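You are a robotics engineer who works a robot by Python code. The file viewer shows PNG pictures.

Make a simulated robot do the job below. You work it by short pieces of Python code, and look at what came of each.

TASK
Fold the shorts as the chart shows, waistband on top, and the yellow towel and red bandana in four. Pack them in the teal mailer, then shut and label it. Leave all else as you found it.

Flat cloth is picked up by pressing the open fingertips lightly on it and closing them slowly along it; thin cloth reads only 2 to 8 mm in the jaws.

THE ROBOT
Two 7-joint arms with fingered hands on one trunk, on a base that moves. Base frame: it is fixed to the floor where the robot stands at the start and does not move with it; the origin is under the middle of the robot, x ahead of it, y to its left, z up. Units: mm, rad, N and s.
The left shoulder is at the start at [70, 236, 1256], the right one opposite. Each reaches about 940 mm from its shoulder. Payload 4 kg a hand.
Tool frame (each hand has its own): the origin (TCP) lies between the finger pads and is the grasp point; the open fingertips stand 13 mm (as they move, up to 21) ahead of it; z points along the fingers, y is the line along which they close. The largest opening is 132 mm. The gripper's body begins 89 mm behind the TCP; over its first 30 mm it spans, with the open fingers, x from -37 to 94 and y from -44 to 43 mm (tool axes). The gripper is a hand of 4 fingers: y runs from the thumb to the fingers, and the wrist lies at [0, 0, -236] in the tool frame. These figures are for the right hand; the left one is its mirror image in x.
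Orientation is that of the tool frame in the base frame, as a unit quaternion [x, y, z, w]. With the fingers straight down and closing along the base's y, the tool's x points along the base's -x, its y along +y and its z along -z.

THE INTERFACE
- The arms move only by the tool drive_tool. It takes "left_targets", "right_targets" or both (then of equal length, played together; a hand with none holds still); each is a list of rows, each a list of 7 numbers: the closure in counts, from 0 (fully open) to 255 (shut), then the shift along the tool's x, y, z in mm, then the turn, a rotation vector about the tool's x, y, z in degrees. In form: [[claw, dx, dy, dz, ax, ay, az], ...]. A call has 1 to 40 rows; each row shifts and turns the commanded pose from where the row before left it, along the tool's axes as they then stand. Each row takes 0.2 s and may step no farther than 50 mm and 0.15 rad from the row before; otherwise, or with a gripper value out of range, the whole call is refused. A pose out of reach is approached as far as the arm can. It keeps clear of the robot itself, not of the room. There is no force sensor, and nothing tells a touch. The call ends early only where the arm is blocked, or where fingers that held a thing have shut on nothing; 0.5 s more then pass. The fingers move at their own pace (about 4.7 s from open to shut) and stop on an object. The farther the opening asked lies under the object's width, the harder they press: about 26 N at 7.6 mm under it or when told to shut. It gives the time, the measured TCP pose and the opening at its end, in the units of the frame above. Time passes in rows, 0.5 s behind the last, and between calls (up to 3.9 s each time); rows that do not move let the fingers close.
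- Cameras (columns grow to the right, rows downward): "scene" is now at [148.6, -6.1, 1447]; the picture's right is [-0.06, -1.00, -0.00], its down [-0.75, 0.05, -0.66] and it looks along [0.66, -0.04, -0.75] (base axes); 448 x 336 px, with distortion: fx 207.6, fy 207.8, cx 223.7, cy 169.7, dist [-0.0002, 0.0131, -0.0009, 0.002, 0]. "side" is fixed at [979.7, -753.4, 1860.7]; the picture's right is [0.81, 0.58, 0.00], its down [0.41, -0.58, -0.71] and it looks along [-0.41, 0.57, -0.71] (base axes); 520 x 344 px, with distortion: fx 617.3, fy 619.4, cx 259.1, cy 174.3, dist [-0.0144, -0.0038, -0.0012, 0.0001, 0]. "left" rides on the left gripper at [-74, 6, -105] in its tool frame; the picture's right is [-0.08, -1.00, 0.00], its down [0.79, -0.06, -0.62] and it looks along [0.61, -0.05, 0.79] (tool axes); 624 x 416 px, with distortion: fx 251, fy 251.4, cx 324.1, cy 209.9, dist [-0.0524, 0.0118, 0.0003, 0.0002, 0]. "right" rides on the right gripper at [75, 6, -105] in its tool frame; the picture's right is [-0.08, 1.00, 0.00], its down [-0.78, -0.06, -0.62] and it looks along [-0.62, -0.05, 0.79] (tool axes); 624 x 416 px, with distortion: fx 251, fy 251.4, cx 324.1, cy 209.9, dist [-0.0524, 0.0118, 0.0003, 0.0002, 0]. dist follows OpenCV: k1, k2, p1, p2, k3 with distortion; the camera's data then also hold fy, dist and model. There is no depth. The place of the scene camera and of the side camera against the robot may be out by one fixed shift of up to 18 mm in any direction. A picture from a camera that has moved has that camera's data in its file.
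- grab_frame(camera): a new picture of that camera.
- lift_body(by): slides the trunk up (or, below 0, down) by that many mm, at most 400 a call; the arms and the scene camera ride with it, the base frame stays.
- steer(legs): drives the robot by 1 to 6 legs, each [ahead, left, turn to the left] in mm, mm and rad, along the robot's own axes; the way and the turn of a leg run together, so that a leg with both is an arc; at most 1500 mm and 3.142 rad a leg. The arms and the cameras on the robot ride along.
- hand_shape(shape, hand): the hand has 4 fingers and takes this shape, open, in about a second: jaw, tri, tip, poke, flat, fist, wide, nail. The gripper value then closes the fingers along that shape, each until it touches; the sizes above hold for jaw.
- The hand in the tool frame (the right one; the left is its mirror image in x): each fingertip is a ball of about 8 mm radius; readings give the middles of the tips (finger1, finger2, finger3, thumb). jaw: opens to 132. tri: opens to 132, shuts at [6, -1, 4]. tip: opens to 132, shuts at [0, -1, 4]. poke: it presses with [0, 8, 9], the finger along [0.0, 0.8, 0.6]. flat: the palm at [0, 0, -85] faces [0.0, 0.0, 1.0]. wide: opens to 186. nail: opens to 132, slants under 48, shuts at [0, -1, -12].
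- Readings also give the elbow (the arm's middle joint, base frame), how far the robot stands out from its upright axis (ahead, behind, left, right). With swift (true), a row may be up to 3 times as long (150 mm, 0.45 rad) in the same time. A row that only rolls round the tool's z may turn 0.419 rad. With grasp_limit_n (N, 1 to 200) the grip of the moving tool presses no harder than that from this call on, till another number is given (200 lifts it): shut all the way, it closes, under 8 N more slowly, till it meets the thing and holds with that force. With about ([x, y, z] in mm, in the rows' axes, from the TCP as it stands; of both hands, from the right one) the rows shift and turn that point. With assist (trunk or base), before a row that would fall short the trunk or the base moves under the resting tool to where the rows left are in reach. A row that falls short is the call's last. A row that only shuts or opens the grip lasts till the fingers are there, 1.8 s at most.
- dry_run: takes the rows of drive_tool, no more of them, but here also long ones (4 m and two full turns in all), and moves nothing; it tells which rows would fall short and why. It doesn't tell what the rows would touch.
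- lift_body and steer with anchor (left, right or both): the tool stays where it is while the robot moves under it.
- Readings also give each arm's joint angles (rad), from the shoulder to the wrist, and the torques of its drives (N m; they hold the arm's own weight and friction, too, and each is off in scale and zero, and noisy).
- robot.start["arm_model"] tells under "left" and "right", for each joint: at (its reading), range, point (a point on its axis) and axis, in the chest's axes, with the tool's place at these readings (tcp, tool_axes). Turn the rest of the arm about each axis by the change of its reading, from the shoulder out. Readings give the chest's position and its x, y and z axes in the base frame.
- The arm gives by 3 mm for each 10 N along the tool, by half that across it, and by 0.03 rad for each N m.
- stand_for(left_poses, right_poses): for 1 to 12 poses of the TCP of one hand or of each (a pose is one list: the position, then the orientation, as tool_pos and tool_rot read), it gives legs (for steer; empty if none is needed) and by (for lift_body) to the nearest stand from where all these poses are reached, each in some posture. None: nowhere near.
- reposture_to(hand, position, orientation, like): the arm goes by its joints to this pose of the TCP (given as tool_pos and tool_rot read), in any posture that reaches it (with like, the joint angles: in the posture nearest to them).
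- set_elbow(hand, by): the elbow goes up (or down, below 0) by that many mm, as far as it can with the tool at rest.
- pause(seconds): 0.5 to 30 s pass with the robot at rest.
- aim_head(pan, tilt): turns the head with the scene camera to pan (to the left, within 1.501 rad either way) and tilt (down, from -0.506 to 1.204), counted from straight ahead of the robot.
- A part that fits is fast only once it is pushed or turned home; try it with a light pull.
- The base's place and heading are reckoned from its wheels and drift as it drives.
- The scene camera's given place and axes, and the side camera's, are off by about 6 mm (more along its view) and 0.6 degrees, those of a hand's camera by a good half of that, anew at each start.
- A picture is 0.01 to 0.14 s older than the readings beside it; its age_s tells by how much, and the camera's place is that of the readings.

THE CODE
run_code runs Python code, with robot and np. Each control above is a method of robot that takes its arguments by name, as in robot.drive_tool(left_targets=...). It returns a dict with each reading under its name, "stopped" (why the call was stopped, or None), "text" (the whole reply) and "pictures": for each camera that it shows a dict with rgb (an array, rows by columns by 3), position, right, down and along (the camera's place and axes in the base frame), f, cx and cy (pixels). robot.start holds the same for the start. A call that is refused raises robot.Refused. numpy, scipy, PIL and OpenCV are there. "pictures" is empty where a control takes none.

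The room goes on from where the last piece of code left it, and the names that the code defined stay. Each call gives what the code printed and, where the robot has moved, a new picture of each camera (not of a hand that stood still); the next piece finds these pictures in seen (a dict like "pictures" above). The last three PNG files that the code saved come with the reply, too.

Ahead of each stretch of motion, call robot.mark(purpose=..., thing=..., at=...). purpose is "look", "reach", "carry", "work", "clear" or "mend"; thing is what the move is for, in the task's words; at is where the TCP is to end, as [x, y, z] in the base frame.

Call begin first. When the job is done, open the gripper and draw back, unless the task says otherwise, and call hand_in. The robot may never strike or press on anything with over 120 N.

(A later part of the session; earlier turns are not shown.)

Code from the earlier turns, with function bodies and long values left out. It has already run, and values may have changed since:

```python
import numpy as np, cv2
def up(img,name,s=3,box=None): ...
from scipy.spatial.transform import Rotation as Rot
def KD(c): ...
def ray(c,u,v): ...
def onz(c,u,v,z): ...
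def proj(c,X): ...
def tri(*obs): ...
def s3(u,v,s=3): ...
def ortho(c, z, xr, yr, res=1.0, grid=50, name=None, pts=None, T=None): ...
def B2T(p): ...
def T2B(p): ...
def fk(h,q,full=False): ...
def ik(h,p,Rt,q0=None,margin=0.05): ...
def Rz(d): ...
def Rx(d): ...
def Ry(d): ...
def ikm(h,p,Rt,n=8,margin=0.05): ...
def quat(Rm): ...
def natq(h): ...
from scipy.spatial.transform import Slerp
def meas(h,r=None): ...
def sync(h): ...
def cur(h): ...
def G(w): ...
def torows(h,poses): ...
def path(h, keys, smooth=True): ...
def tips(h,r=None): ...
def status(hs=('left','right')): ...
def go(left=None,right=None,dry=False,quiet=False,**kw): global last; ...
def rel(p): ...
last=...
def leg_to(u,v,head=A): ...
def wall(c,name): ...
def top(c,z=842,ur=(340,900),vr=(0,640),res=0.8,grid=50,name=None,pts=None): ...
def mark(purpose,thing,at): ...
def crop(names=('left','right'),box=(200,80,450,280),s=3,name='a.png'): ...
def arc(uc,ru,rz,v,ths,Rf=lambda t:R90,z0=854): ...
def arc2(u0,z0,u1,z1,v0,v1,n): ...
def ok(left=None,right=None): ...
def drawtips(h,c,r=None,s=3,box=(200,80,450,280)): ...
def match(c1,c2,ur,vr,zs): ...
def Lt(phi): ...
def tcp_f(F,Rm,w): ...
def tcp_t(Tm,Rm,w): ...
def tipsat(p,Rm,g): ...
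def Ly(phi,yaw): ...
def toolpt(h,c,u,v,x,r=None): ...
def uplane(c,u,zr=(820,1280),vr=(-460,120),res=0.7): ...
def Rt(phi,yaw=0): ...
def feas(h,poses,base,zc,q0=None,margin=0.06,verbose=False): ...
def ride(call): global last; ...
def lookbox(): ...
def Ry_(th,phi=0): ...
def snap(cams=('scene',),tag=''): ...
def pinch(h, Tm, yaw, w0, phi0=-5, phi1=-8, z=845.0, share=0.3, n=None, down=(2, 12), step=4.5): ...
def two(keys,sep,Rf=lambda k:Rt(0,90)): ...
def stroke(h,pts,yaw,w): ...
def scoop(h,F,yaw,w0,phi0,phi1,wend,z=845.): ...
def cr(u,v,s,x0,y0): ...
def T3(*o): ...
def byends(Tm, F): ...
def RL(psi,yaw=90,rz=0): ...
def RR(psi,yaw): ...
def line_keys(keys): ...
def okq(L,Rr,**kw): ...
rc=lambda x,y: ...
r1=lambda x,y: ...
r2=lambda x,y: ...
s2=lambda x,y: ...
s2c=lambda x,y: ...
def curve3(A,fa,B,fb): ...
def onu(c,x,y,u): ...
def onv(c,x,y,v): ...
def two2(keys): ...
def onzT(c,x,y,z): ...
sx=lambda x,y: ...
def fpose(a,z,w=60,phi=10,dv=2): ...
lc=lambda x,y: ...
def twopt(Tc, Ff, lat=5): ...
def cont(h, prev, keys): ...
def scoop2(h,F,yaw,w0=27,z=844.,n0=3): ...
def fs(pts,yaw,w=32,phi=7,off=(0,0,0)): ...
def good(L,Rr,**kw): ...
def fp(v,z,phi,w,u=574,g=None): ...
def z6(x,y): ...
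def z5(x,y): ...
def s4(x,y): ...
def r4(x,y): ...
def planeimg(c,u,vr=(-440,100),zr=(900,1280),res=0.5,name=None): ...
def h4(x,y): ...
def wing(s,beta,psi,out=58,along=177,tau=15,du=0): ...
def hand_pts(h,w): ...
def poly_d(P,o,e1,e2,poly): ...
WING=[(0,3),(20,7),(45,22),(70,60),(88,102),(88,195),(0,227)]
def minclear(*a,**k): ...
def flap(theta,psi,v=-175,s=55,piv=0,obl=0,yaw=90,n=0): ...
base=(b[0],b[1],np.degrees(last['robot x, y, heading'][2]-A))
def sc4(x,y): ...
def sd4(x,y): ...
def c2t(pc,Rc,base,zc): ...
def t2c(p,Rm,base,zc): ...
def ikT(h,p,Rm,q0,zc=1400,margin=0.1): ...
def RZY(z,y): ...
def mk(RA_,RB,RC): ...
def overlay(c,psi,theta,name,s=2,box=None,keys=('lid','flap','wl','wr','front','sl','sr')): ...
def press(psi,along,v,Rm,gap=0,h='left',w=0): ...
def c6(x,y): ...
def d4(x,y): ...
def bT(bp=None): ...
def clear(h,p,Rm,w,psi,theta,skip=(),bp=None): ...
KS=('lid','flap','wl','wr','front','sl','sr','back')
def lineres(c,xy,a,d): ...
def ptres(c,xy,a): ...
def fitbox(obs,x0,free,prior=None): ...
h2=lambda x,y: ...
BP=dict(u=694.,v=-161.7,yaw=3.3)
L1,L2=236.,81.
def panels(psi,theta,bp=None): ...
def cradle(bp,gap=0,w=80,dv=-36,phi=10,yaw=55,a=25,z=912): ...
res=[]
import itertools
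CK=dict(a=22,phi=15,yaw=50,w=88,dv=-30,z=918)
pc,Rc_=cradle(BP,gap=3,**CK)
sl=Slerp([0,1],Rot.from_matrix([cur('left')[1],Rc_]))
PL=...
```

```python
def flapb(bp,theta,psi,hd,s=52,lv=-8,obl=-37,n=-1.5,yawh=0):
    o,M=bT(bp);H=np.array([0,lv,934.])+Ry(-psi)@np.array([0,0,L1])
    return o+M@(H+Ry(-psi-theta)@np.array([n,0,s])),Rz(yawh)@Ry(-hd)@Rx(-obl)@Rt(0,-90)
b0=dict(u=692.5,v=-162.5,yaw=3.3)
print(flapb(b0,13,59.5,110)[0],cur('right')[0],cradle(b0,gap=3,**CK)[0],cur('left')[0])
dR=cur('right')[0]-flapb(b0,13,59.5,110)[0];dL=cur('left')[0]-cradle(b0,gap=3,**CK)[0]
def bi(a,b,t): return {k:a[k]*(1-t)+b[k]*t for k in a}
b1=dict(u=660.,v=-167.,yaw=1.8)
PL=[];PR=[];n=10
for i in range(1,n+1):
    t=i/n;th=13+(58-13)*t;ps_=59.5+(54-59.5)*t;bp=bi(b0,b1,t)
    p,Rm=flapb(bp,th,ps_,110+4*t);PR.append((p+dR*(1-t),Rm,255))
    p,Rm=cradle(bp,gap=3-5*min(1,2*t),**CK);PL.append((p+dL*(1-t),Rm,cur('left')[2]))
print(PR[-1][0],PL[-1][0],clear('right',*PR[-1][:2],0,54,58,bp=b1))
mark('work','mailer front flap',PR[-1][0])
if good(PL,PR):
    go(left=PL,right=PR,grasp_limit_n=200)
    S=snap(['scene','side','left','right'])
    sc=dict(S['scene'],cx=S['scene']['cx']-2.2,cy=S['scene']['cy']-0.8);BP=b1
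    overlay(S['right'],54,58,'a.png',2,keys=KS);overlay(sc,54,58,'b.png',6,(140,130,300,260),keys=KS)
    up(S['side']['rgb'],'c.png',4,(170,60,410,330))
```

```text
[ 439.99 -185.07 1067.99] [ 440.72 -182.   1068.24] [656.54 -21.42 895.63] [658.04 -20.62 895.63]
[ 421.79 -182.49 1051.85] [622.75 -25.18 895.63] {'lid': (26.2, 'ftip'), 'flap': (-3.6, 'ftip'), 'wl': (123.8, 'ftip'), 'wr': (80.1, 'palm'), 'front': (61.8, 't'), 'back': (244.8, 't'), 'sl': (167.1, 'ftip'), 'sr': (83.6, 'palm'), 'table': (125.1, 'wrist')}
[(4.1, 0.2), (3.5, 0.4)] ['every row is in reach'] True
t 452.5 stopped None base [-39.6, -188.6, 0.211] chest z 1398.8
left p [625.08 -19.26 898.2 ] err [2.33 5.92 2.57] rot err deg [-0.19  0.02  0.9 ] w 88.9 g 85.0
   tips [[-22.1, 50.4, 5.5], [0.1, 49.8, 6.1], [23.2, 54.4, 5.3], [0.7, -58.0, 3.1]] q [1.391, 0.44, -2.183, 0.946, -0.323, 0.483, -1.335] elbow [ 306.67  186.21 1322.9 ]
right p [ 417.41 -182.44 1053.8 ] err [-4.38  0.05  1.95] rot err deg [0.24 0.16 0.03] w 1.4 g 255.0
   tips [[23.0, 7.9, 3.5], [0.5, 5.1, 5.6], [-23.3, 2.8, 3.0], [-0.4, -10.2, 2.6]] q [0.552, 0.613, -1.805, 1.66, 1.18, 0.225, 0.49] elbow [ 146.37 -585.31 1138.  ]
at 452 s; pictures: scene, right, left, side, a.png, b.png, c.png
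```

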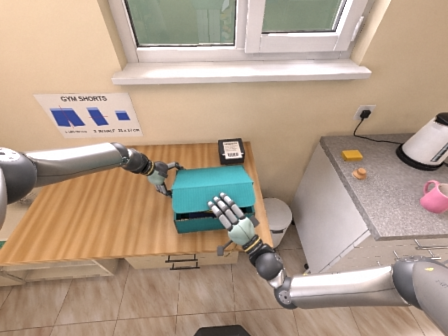

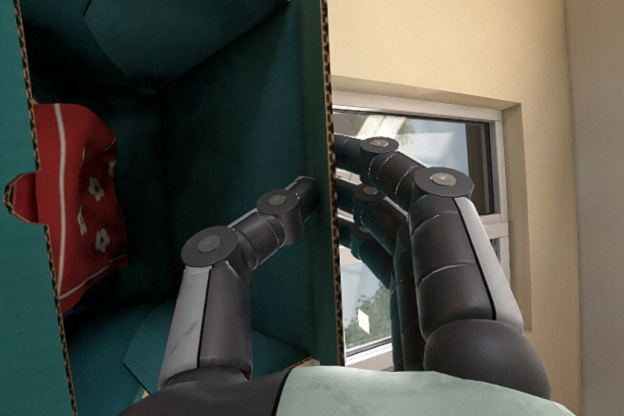

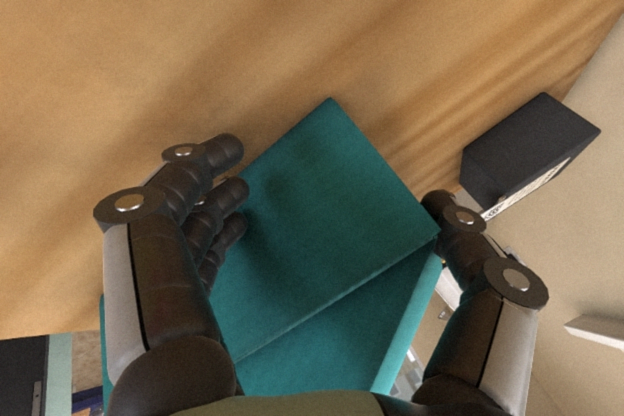

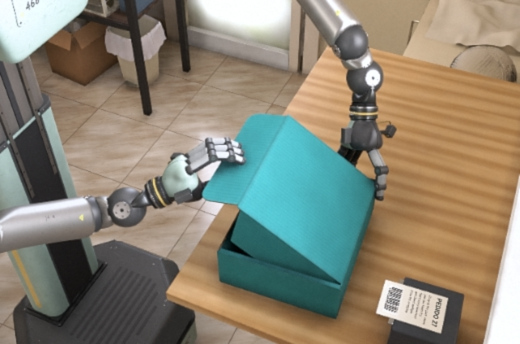

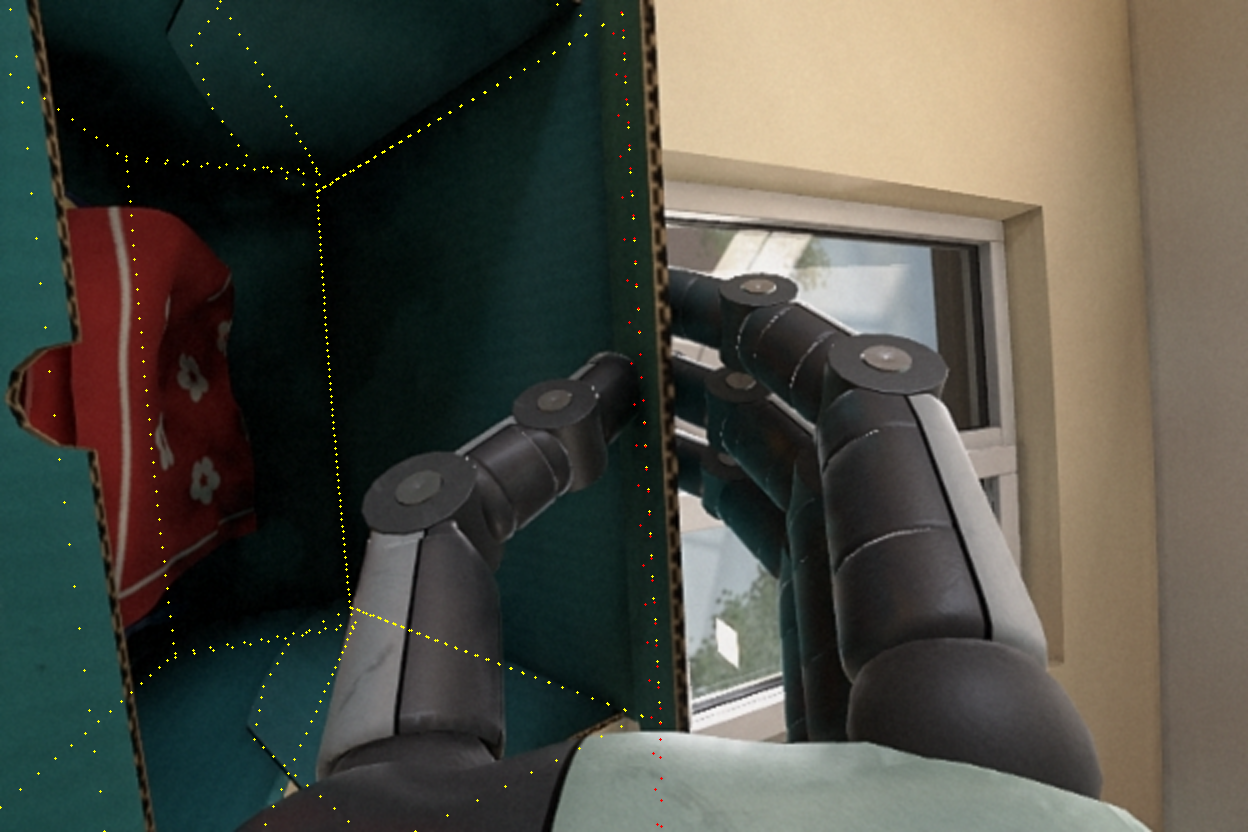

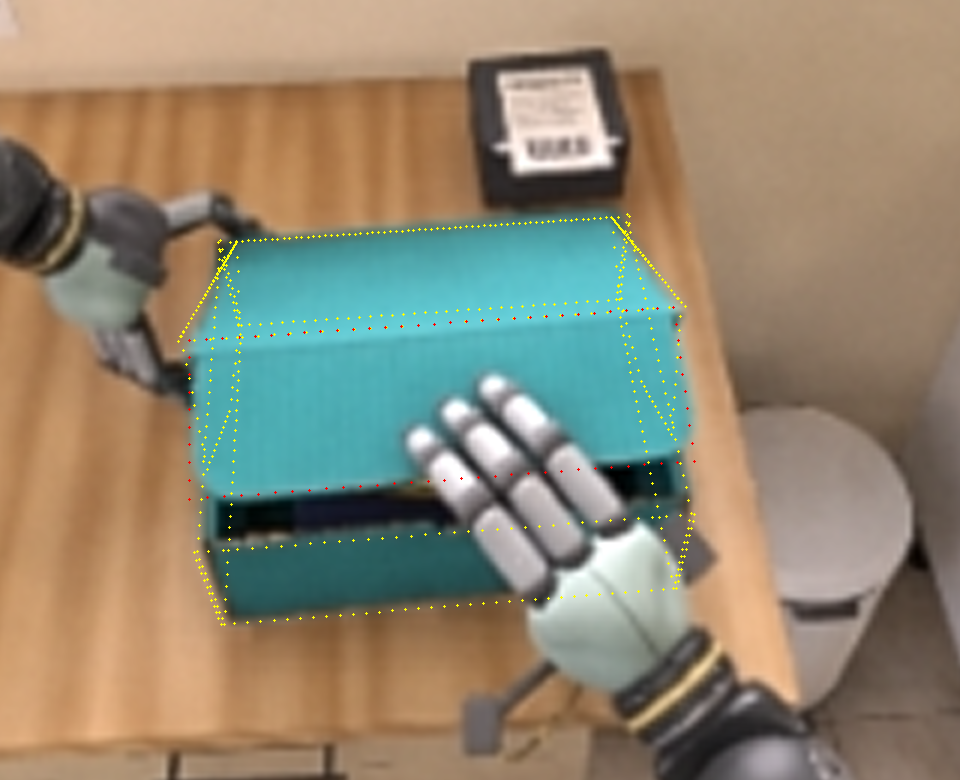

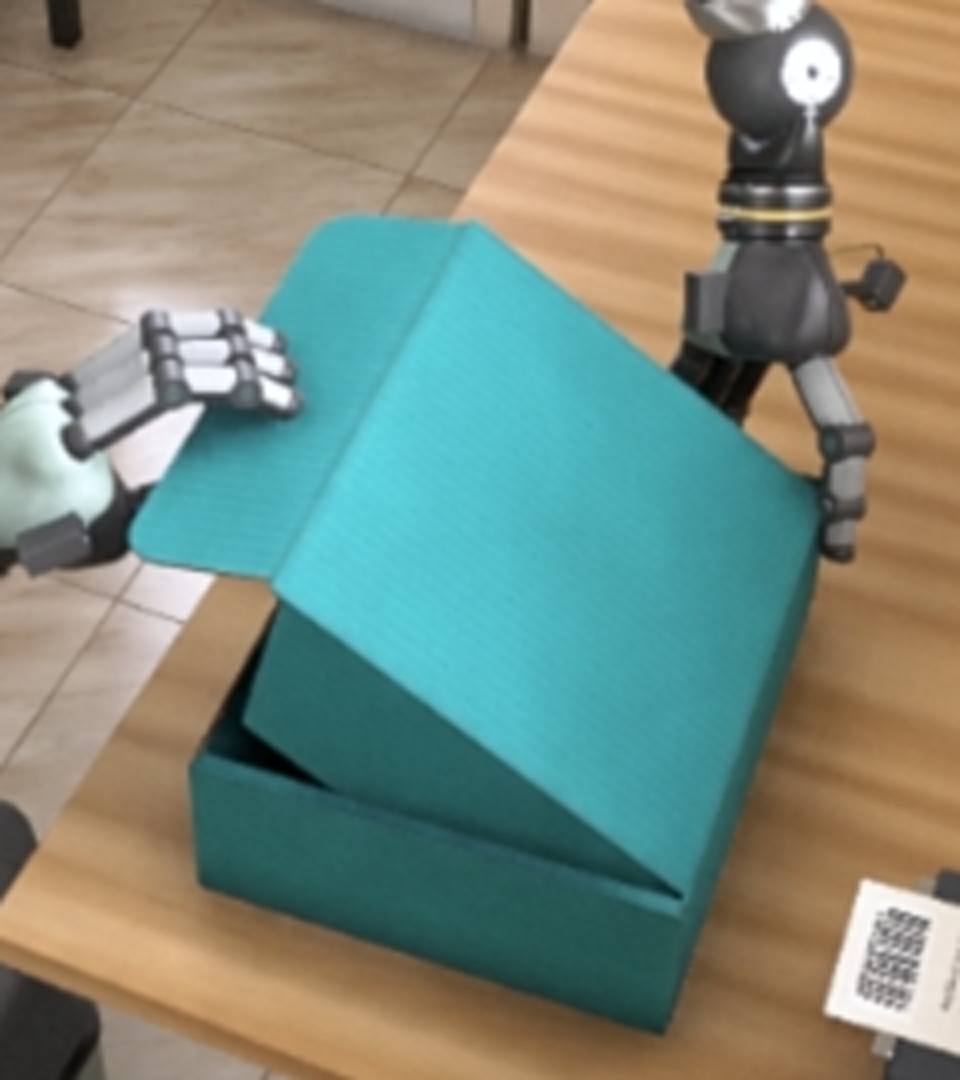

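```python
R_=S['right'];L=S['left']
obs=[(R_,'edge',h2(650,0),1),(R_,'edge',h2(683,725),1),(R_,'crease',h2(600,20),1),(R_,'crease',h2(636,700),1),(R_,'front',h2(36,0),1),(R_,'front',h2(148,820),1),
     (L,'hinge',(438,232),.7,145.5),
     (sc,'crease',c6(188,354),.5,132.5),(sc,'crease',c6(680,314),.5,-132.5),(sc,'edge',c6(225,498),.5),(sc,'edge',c6(665,457),.5),(sc,'front',c6(225,540),.5),(sc,'front',c6(665,503),.5),(sc,'hinge',c6(218,240),.5,145.5),(sc,'hinge',c6(622,210),.5,-145.5),(sc,'fbot',c6(232,616),.5,145.5)]
X0=dict(u=665,v=-165,yaw=2,psi=56,theta=47,L1=236,L2=81,D=238,zf=935,zh=934)
X,r=fitbox(obs,X0,list(X0),dict(L1=2,L2=2,D=2,zf=2,zh=2));print({k:float(v) for k,v in X.items()},r)
print(tips('right'),tips('left'))
print(last['right_joint torques'],last['left_joint torques'])
```

```text
{'u': 665.6, 'v': -165.7, 'yaw': 2.8, 'psi': 57.1, 'theta': 43.6, 'L1': 233.7, 'L2': 79.9, 'D': 236.1, 'zf': 935.8, 'zh': 936.9} [ 0.1  0.   0.4 -0.2  0.6 -0.9  0.1  0.5 -3.  -0.2  0.6  0.  -0.  -1.7  0.4 -0.2 -0.4 -0.5  0.7  0.7  0.5  0.8  1.1 -1.7  1.3 -0.9  1.6 -0.1 -1.1 -0.6 -0.9
  0.4  1.5]
[[ 404.1  -161.98 1056.65]
 [ 419.16 -178.69 1060.17]
 [ 431.3  -199.27 1062.93]
 [ 423.65 -181.15 1045.41]] [[601.35  16.53 863.35]
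 [588.43  -0.44 869.56]
 [570.69 -15.07 874.74]
 [669.52 -46.98 923.31]]
[12.6, 0.26, 6.48, 3.57, 0.18, -0.67, -0.23] [26.88, -3.71, 7.05, 5.35, 0.33, 1.84, -0.71]
at 452 s; pictures: none, as the robot has not moved
```

```python
L1,L2=234.,80.5
def panels(psi,theta,bp=None):
    o,M=bT(bp);ev=np.array([0,1.,0]);ez=np.array([0,0,1.]);eu=np.array([1.,0,0]);O=936.*ez;el=Ry(-psi)@ez;eo=Ry(-psi)@-eu;ef=Ry(-psi-theta)@ez
    D={};hw=132.5;ho=145.5;uf=-236.5
    D['lid']=(O,ev,el,[(-hw,0),(hw,0),(hw,L1),(-hw,L1)])
    D['flap']=(O+L1*el,ev,ef,[(-hw+6,0),(hw-6,0),(hw-6,L2),(-hw+6,L2)])
    D['wl']=(O+hw*ev,eo,el,WING);D['wr']=(O-hw*ev,eo,el,WING)
    D['front']=(uf*eu,ev,ez,[(-ho,839),(ho,839),(ho,935),(-ho,935)])
    D['back']=(0*eu,ev,ez,[(-ho,839),(ho,839),(ho,935),(-ho,935)])
    for k,v in(('sl',ho-2),('sr',-ho+2)): D[k]=(v*ev,eu,ez,[(uf,839),(0,839),(0,936),(uf,936)])
    D={k:(o+M@a,M@b,M@c,d) for k,(a,b,c,d) in D.items()}
    D['table']=(839*ez,eu,ev,[(362,-387),(950,-387),(950,598),(362,598)])
    return D
def flapframe(bp,psi,theta):
    o,M=bT(bp);H=o+M@(np.array([0,0,936.])+Ry(-psi)@np.array([0,0,L1]));F=M@Ry(-psi-theta);return H,F   # columns: outer normal, v, along the flap
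def toflap(P,bp,psi,theta):
    H,F=flapframe(bp,psi,theta);return ((np.array(P)-H)@F).round(1)
bA=dict(u=665.6,v=-165.7,yaw=2.8)
print(toflap(tips('right'),bA,57.1,43.6),toflap(meas('right')[0],bA,57.1,43.6))
def fpush(bp,psi,theta,Rm,w,loc,k=-23):
    H,F=flapframe(bp,psi,theta);return H+F@np.array(loc)-Rm@np.array([k,7+w/2,4.5])
def RH(hd,obl=-37): return Ry(-hd)@Rx(-obl)@Rt(0,-90)
bB=dict(u=642.,v=-170.,yaw=1.5)
pR0=cur('right')[0];pL0=cur('left')[0];gL=cur('left')[2]
ths=np.array([49,55,61,67,73,79,85,91,97,102,106]);PL=[];PR=[];ST=[]
for th in ths:
    t=(th-43.6)/(106-43.6);bp=bi(bA,bB,t);ps_=57.1+(53-57.1)*t;hd=np.interp(th,[43.6,70,85,106],[114,121,121,113]);piv=ps_+th-hd
    w=float(np.interp(piv,[6,10,20,30,45],[0,5,11,18,30]));Rm=RH(hd)
    p=fpush(bp,ps_,th,Rm,w,(np.interp(piv,[-13,0,10],[6.4,8.5,9]),-24,39))
    ST.append((bp,ps_,th,w,p,Rm))
    print(th,round(piv),round(w),p.round(0),{k:v for k,v in clear('right',p,Rm,w,ps_,th,bp=bp,skip=[('flap',['ftip','f'])]).items() if v[0]<25},toflap(p+np.array([[23,7+w/2,4.5],[0,7+w/2,4.5],[0,-9.5-w/2,3]])@Rm.T,bp,ps_,th)[:,[0,2]].tolist())
print(fpush(bA,57.1,43.6,RH(114),0,(6.4,-24,39)),pR0,cradle(bA,gap=0,**CK)[0],pL0)
```

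```text
[[  5.6  16.5  64.6]
 [  6.5  -0.9  50. ]
 [  7.1 -22.1  38.5]
 [ -8.9  -3.6  48.4]] [ 0.6 -4.6 53.1]
49 -10 0 [ 417. -185. 1047.] {'flap': (2.5, 'ttip')} [[1.8, 64.6], [4.4, 51.8], [-12.1, 50.3]]
55 -6 0 [ 416. -185. 1044.] {'flap': (1.1, 'ttip')} [[4.2, 65.0], [5.9, 52.0], [-10.6, 51.6]]
61 -2 0 [ 416. -185. 1042.] {'flap': (-0.5, 'ttip')} [[6.7, 65.3], [7.5, 52.1], [-9.0, 52.9]]
67 2 0 [ 416. -185. 1040.] {'flap': (-1.8, 'ttip')} [[8.9, 65.4], [8.8, 52.2], [-7.6, 54.1]]
73 7 1 [ 416. -185. 1037.] {'flap': (-1.9, 'ttip')} [[11.4, 65.4], [10.1, 52.2], [-7.5, 55.6]]
79 13 7 [ 418. -185. 1033.] {'flap': (1.3, 'ttip')} [[14.2, 65.0], [11.6, 52.0], [-10.7, 58.3]]
85 18 10 [ 420. -184. 1029.] {'flap': (2.5, 'ttip')} [[16.8, 64.5], [12.9, 51.7], [-11.9, 61.3]]
91 26 15 [ 421. -184. 1026.] {'flap': (4.1, 'ttip')} [[20.3, 63.2], [14.6, 51.1], [-13.4, 66.3]]
97 34 21 [ 423. -184. 1022.] {'flap': (5.0, 'ttip'), 'front': (23.1, 't')} [[23.6, 61.4], [16.3, 50.2], [-14.3, 72.4]]
102 41 27 [ 425. -184. 1019.] {'flap': (5.0, 'ttip'), 'front': (19.3, 't')} [[26.1, 59.5], [17.6, 49.3], [-14.3, 78.3]]
106 46 30 [ 426. -184. 1017.] {'flap': (3.8, 'ttip'), 'front': (17.0, 't')} [[28.0, 57.9], [18.5, 48.4], [-12.9, 82.7]]
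[ 417.99 -185.54 1048.66] [ 421.79 -182.49 1051.85] [627.87 -24.46 895.63] [622.75 -25.18 895.63]
at 452 s; pictures: none, as the robot has not moved
```

```python
PL=[];PR=[]
for i,(bp,ps_,th,w,p,Rm) in enumerate(ST):
    t=min(1,(i+1)/4);off=np.array([3.8,3,3.2])*(1-t)+np.array([5.5,3,-2])*t
    PR.append((p+off,Rm,255 if w<2.5 else G(w)));a,b=cradle(bp,gap=0,**CK);PL.append((a+[-5.5,-0.7,0],b,gL))
mark('work','mailer front flap',PR[-1][0])
if good(PL,PR):
    go(left=PL,right=PR)
    S=snap(['scene','side','left','right'])
    sc=dict(S['scene'],cx=S['scene']['cx']-2.2,cy=S['scene']['cy']-0.8);BP=bB
    overlay(S['right'],53,106,'a.png',2,keys=KS);overlay(sc,53,106,'b.png',6,(140,130,300,260),keys=KS)
    up(S['side']['rgb'],'c.png',4,(170,60,410,330))
```

```text
[(2.2, 0.9), (4.6, 2.3)] ['every row is in reach'] True
t 455.2 stopped None base [-39.6, -188.5, 0.211] chest z 1399.4
left p [604.51 -22.83 899.8 ] err [2.52 5.8  4.17] rot err deg [-0.23  0.09  1.08] w 89.1 g 85.0
   tips [[-22.1, 50.4, 5.5], [0.1, 49.8, 6.1], [23.1, 53.4, 3.8], [0.7, -58.0, 3.1]] q [1.41, 0.496, -2.178, 1.073, -0.325, 0.41, -1.335] elbow [ 300.08  204.03 1331.1 ]
right p [ 428.98 -180.36 1017.  ] err [-2.51  0.45  2.42] rot err deg [-0.06 -0.68 -0.45] w 32.0 g 197.0
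   tips [[22.3, 21.8, 5.0], [-0.4, 23.0, 4.9], [-23.6, 27.4, 4.5], [-0.2, -24.4, 3.4]] q [0.466, 0.545, -1.703, 1.491, 1.145, 0.307, 0.55] elbow [ 131.47 -563.71 1118.1 ]
at 455 s; pictures: scene, right, left, side, a.png, b.png, c.png
```

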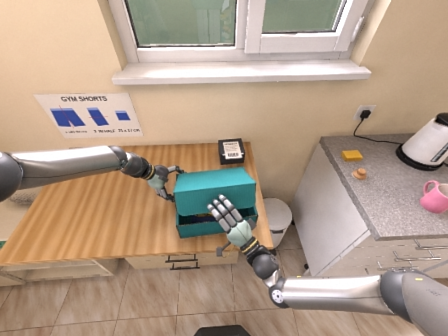

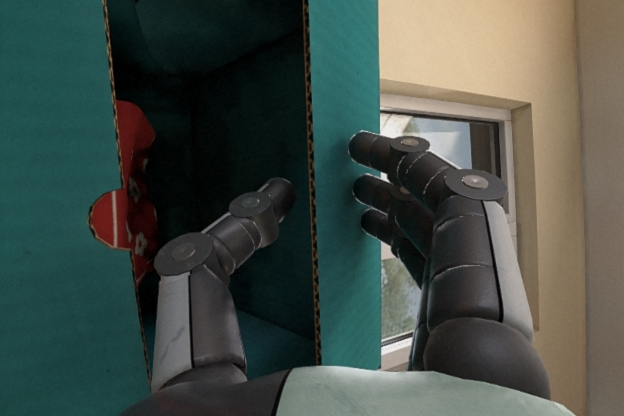

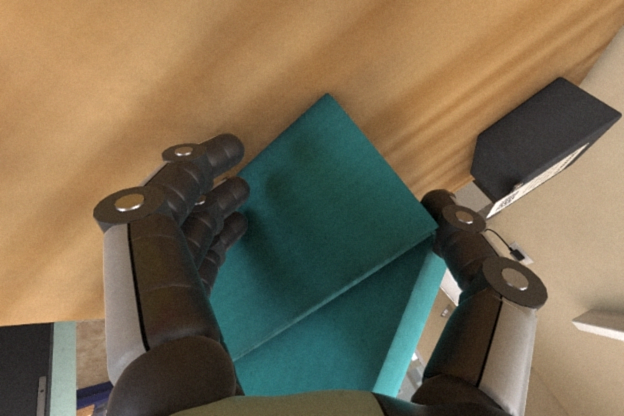

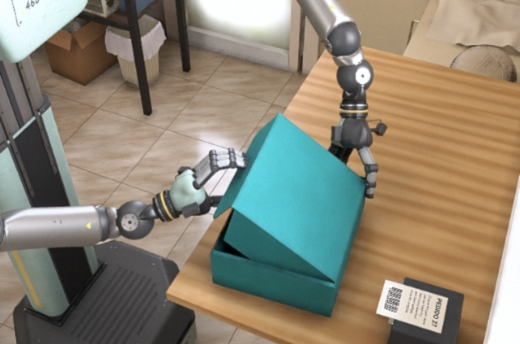

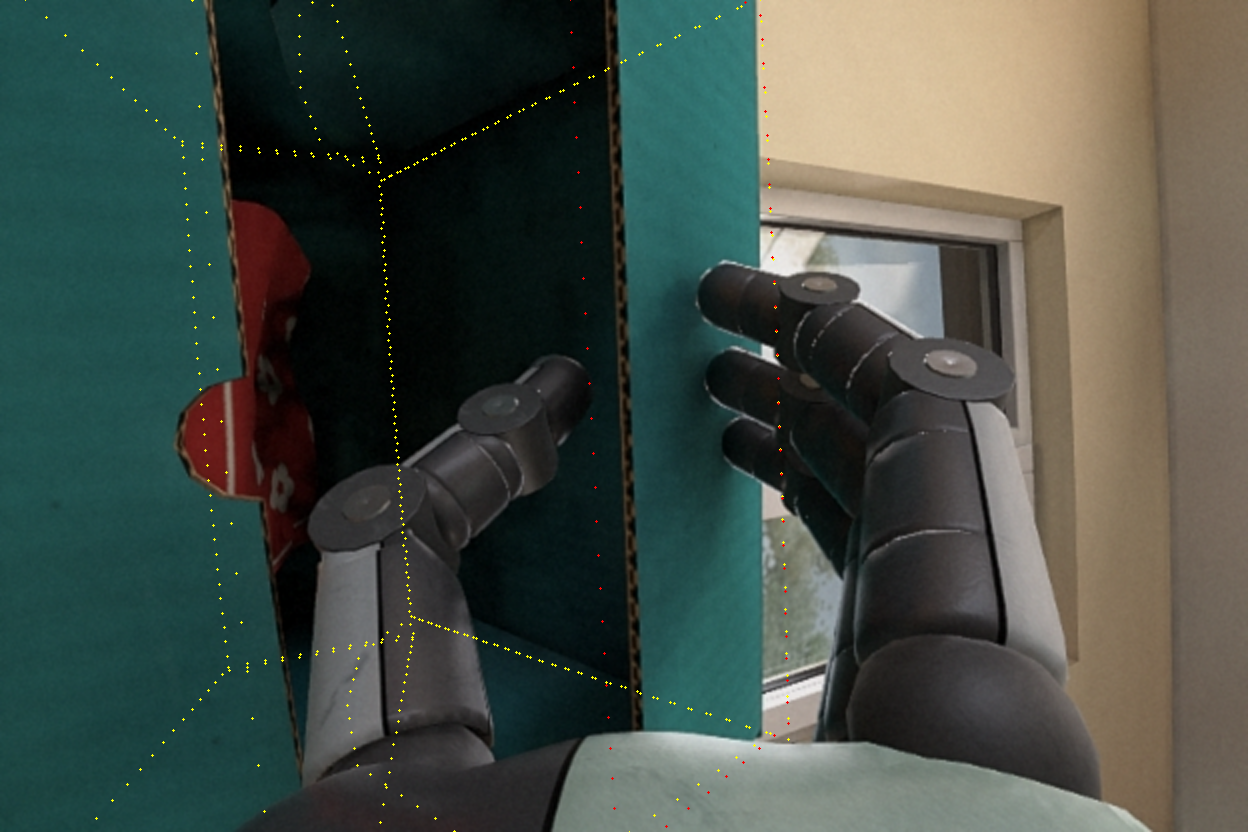

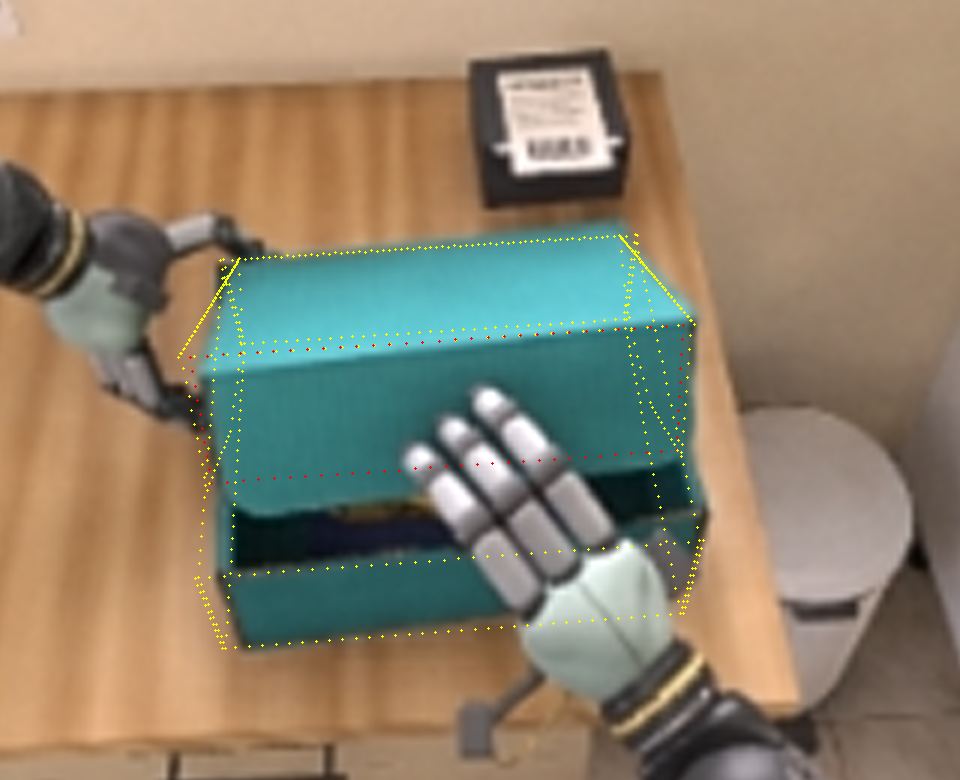

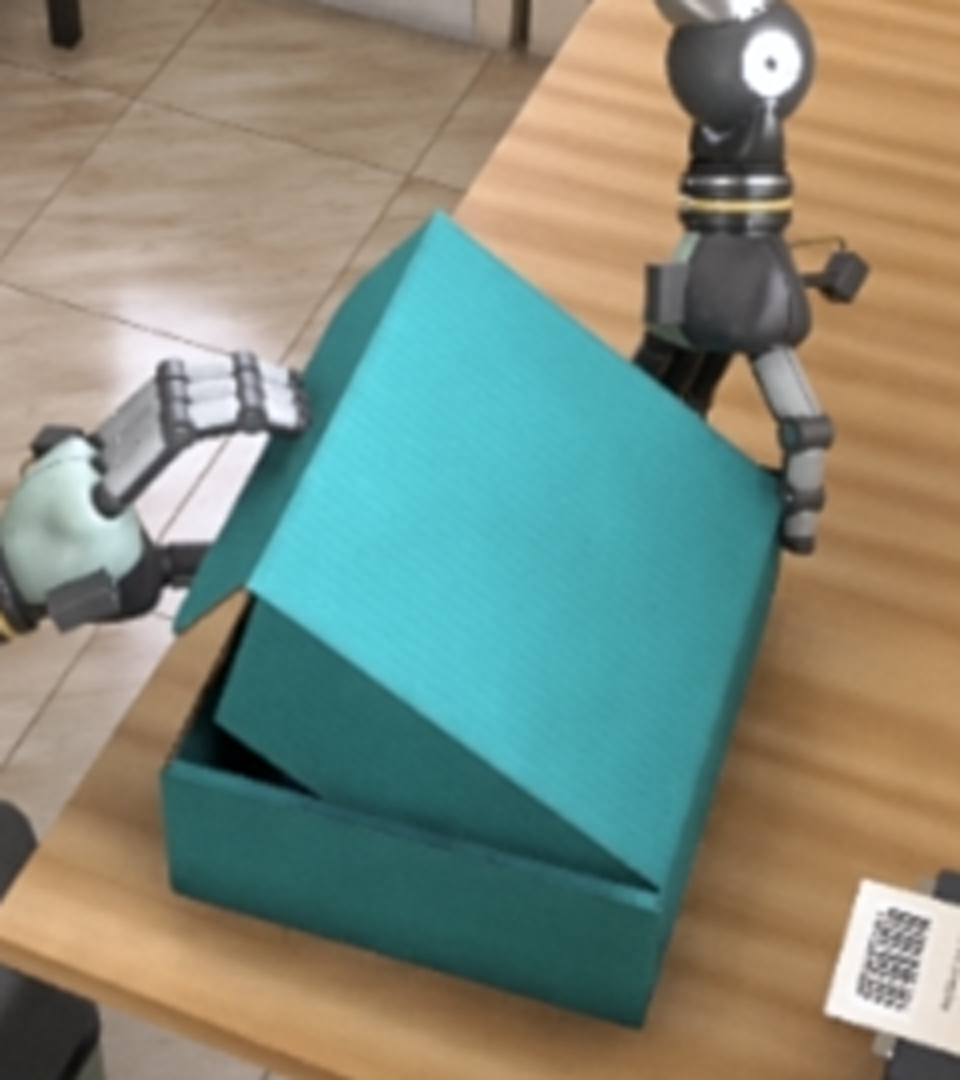

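```python
R_=S['right'];L=S['left']
obs=[(R_,'edge',h2(611,0),1),(R_,'edge',h2(637,725),1),(R_,'crease',h2(750,20),.7),(R_,'crease',h2(757,720),.7),(R_,'front',h2(209,0),1),(R_,'front',h2(300,770),1),
     (L,'hinge',(437,230),.7,145.5),
     (sc,'crease',c6(200,372),.5,132.5),(sc,'crease',c6(696,320),.5,-132.5),(sc,'edge',c6(245,517),.5),(sc,'edge',c6(665,464),.5),(sc,'front',c6(218,574),.5,145.5),(sc,'front',c6(707,511),.5,-145.5),(sc,'hinge',c6(217,261),.5,145.5),(sc,'hinge',c6(626,220),.5,-145.5),(sc,'fbot',c6(243,652),.5,145.5)]
X0=dict(u=650,v=-170,yaw=5,psi=55,theta=90,L1=234,L2=80.5,D=236.5,zf=935,zh=936)
X,r=fitbox(obs,X0,list(X0),dict(L1=2,L2=2,D=2,zf=2,zh=2));print({k:float(v) for k,v in X.items()},r)
bC={k:float(X[k]) for k in('u','v','yaw')}
print(toflap(tips('right'),bC,X['psi'],X['theta']))
o,M=bT(bC);print((tips('left')-o)@M)
print(last['right_joint torques'],last['left_joint torques'])
```

```text
{'u': 649.3, 'v': -166.1, 'yaw': 4.9, 'psi': 55.9, 'theta': 87.5, 'L1': 232.4, 'L2': 80.1, 'D': 235.5, 'zf': 936.1, 'zh': 938.8} [ 0.2 -0.3  0.3 -0.1  0.5 -0.8 -0.3  0.4 -2.6 -0.6  1.  -0.2  0.3 -1.8  0.6  0.1 -0.3 -0.5  1.3  0.  -0.5 -2.   0.2  0.5  0.7  0.6  1.1 -1.1  1.2  0.7  1.2
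  0.5 -0.8 -0.2 -0.5  0.5  1.4]
[[ 13.7  27.   52.6]
 [  9.4   7.8  41.2]
 [  7.9 -11.9  28.2]
 [-31.    5.3  65.9]]
[[-52.93 184.28 864.95]
 [-67.28 168.51 871.19]
 [-85.7  155.85 878.09]
 [  9.49 115.08 924.87]]
[12.16, 0.53, 5.19, 4.42, 0.19, -0.51, 0.06] [24.9, -3.18, 6.59, 5.64, 0.02, 1.43, -0.7]
at 455 s; pictures: none, as the robot has not moved
```

```python
L1,L2=232.5,80.
_pan=panels
ZH=938.
def panels(psi,theta,bp=None):
    o,M=bT(bp);ev=np.array([0,1.,0]);ez=np.array([0,0,1.]);eu=np.array([1.,0,0]);O=ZH*ez;el=Ry(-psi)@ez;eo=Ry(-psi)@-eu;ef=Ry(-psi-theta)@ez
    D={};hw=132.5;ho=145.5;uf=-235.5
    D['lid']=(O,ev,el,[(-hw,0),(hw,0),(hw,L1),(-hw,L1)])
    D['flap']=(O+L1*el,ev,ef,[(-hw+6,0),(hw-6,0),(hw-6,L2),(-hw+6,L2)])
    D['wl']=(O+hw*ev,eo,el,WING);D['wr']=(O-hw*ev,eo,el,WING)
    D['front']=(uf*eu,ev,ez,[(-ho,839),(ho,839),(ho,935),(-ho,935)])
    D['back']=(0*eu,ev,ez,[(-ho,839),(ho,839),(ho,935),(-ho,935)])
    for k,v in(('sl',ho-2),('sr',-ho+2)): D[k]=(v*ev,eu,ez,[(uf,839),(0,839),(0,936),(uf,936)])
    D={k:(o+M@a,M@b,M@c,d) for k,(a,b,c,d) in D.items()}
    D['table']=(839*ez,eu,ev,[(362,-387),(950,-387),(950,598),(362,598)])
    return D
def flapframe(bp,psi,theta):
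    o,M=bT(bp);H=o+M@(np.array([0,0,ZH])+Ry(-psi)@np.array([0,0,L1]));F=M@Ry(-psi-theta);return H,F
def RP(yaw,pitch,roll=0): return Rz(yaw)@Ry(-90+pitch)@Rt(0,-90)@Rz(roll)   # palm down, pointing +u turned by yaw to the left, pitched down
BP=bC;pR0,RR0,gR0=cur('right');print(RR0.round(2),RP(35,-20).round(2))
for yaw in(15,25,35):
  for pitch in(25,40):
    Rm=RP(yaw,pitch);sl=Slerp([0,1],Rot.from_matrix([RR0,Rm]))
    ps=[(pR0*(1-t)+t*fpush(bC,55,60,Rm,14,(14,-10,58)),sl(t).as_matrix()) for t in np.linspace(0,1,8)]+[(fpush(bC,p_,t_,Rm,14,(9.5,-10,56)),Rm) for p_,t_ in[(56,85),(62,104),(70,106),(75,104)]]
    print(yaw,pitch,feas('right',ps,base,1400),{k:v for k,v in clear('right',*ps[-1],14,75,104,bp=bC).items() if v[0]<20})
```

```text
[[-0.55 -0.39  0.74]
 [ 0.8   0.    0.6 ]
 [-0.24  0.92  0.31]] [[-0.57 -0.28  0.77]
 [ 0.82 -0.2   0.54]
 [-0.    0.94  0.34]]
15 25 (np.float64(0.0), array([ 0.32,  0.46, -1.56,  1.85,  1.1 , -0.68,  0.34])) {'flap': (-0.8, 'ftip'), 'front': (-1.3, 'ftip')}
15 40 (np.float64(0.0), array([-0.18,  0.14, -0.81,  1.99,  0.69, -0.83, -0.19])) {'lid': (13.8, 'f'), 'flap': (-1.0, 'ftip'), 'front': (-1.6, 'ftip')}
25 25 (np.float64(0.0), array([ 0.45,  0.61, -1.66,  1.91,  0.88, -0.64,  0.53])) {'flap': (-0.8, 'ftip'), 'front': (-1.4, 'ftip')}
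25 40 (np.float64(0.0), array([ 0.24,  0.58, -1.22,  2.03,  0.43, -0.94,  0.51])) {'lid': (13.3, 'f'), 'flap': (-1.0, 'ftip'), 'front': (-1.6, 'ftip')}
35 25 (np.float64(0.0), array([ 0.58,  0.72, -1.74,  1.94,  0.67, -0.53,  0.7 ])) {'flap': (-0.7, 'ftip'), 'front': (-1.4, 'ftip')}
35 40 (np.float64(0.0), array([ 0.72,  0.75, -1.67,  2.05,  0.21, -0.84,  1.01])) {'lid': (12.5, 'f'), 'flap': (-0.9, 'ftip'), 'front': (-1.6, 'ftip')}
at 455 s; pictures: none, as the robot has not moved
```

```python
RPU=RP(18,30);sl=Slerp([0,1],Rot.from_matrix([RR0,RPU]))
print(np.degrees(Rot.from_matrix(RR0.T@RPU).magnitude()),toflap(pR0+RR0@np.array([-23,7+15,4.5]),bC,55.9,87.5))
def rowsU():
    out=[]
    for f,w,n,s in [(.11,35,4,30),(.25,40,7,31),(.39,44,10,32),(.53,44,14,33),(.67,44,19,34),(.80,42,24,35),(.91,37,29,36),(1,32,33,37),(1,26,36,39),(1,20,37,40)]:
        Rm=sl(f).as_matrix();out.append((fpush(bC,55.9,87.5,Rm,w,(n,-14,s)),Rm,G(w)))
    return out
PR=rowsU()
for p,Rm,g in PR:
    w=132*(1-g/255);f3=p+Rm@np.array([-23,7+w/2,4.5])
    thf=min(87.5,max(55,[t for t in np.arange(55,95,.5) if toflap(f3,bC,55.9,t)[0]<=9.5][-1] if toflap(f3,bC,55.9,55)[0]<=9.5 else 55))
    c1=clear('right',p,Rm,w,55.9,87.5,bp=bC,skip=[('flap',['ftip','f'])]);c2=clear('right',p,Rm,w,55.9,thf,bp=bC,skip=[('flap',['ftip','f'])])
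    print(p.round(0),'stay',c1['flap'],c1['front'],'follow',thf,c2['flap'],toflap(f3,bC,55.9,thf))
good(None,PR)
```

```text
54.80794524344474 [ -0.1 -12.3  33.2]
[ 429. -183. 1018.] stay (21.6, 'ttip') (18.8, 't') follow 87.5 (21.6, 'ttip') [  4. -14.  30.]
[ 424. -184. 1017.] stay (17.5, 't') (21.4, 't') follow 87.5 (17.5, 't') [  7. -14.  31.]
[ 418. -184. 1017.] stay (13.0, 'ttip') (28.0, 't') follow 86.5 (14.3, 'ttip') [  9.4 -14.   32.2]
[ 411. -184. 1020.] stay (6.2, 'ttip') (36.0, 't') follow 79.5 (15.8, 'ttip') [  9.3 -14.   34.6]
[ 404. -185. 1024.] stay (5.0, 'ttip') (47.0, 't') follow 72.0 (17.7, 'ttip') [  9.2 -14.   37.8]
[ 397. -184. 1029.] stay (10.0, 'ttip') (59.0, 't') follow 66.0 (17.2, 'ttip') [  9.5 -14.   41.4]
[ 392. -184. 1035.] stay (16.9, 'ttip') (70.3, 'ttip') follow 60.5 (14.7, 'ttip') [  9.5 -14.   45.2]
[ 389. -184. 1041.] stay (23.6, 'ttip') (79.6, 'ttip') follow 56.5 (12.0, 'ttip') [  9.2 -14.   48.7]
[ 386. -183. 1043.] stay (26.6, 'ttip') (84.8, 'ttip') follow 55 (8.6, 'ttip') [  9.4 -14.   52.2]
[ 386. -183. 1046.] stay (28.1, 'ttip') (88.9, 'ttip') follow 55 (3.4, 'ttip') [  9.7 -14.   53.6]
[(8.3, 7.7)] ['every row is in reach'] True
at 455 s; pictures: scene, side
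```

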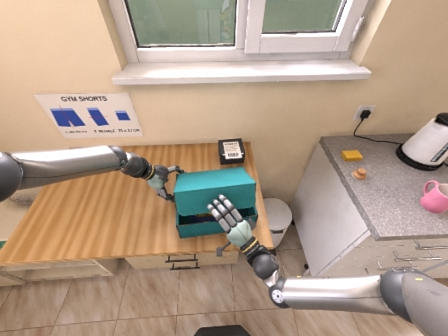

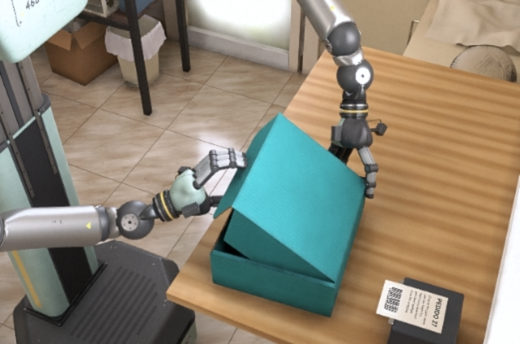

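```python
PR=PR[:9]
mark('work','mailer front flap',PR[-1][0])
if good(None,PR):
    go(right=PR);status(('left',))
    S=snap(['scene','side','left','right'])
    sc=dict(S['scene'],cx=S['scene']['cx']-2.2,cy=S['scene']['cy']-0.8)
    overlay(S['right'],55.9,65,'a.png',2,keys=KS);overlay(sc,55.9,65,'b.png',6,(140,130,300,260),keys=KS)
    up(S['side']['rgb'],'c.png',4,(170,60,410,330))
```

```text
[(8.3, 7.7)] ['every row is in reach'] True
t 457.6 stopped None base [-39.6, -188.6, 0.211] chest z 1399.6
right p [ 386.13 -182.03 1044.8 ] err [-0.26  1.34  1.37] rot err deg [-0.02  0.04 -0.1 ] w 29.0 g 205.0
   tips [[23.1, 21.0, 5.7], [0.1, 22.1, 5.3], [-22.6, 24.1, 5.5], [0.0, -19.4, 1.6]] q [0.321, 0.459, -1.445, 2.248, 1.299, -0.958, -0.154] elbow [ 100.52 -536.81 1092.7 ]
t 457.6 stopped None base [-39.6, -188.6, 0.211] chest z 1399.6
left p [599.76 -26.03 897.2 ] err [-2.23  2.61  1.57] rot err deg [0.03 0.18 0.25] w 88.6 g 85.0
   tips [[-23.4, 52.3, 6.3], [0.5, 52.1, 6.4], [22.6, 52.9, 5.6], [0.1, -51.2, 3.7]] q [1.41, 0.492, -2.183, 1.082, -0.326, 0.407, -1.344] elbow [ 300.81  202.65 1331.  ]
at 458 s; pictures: scene, right, left, side, a.png, b.png, c.png
```

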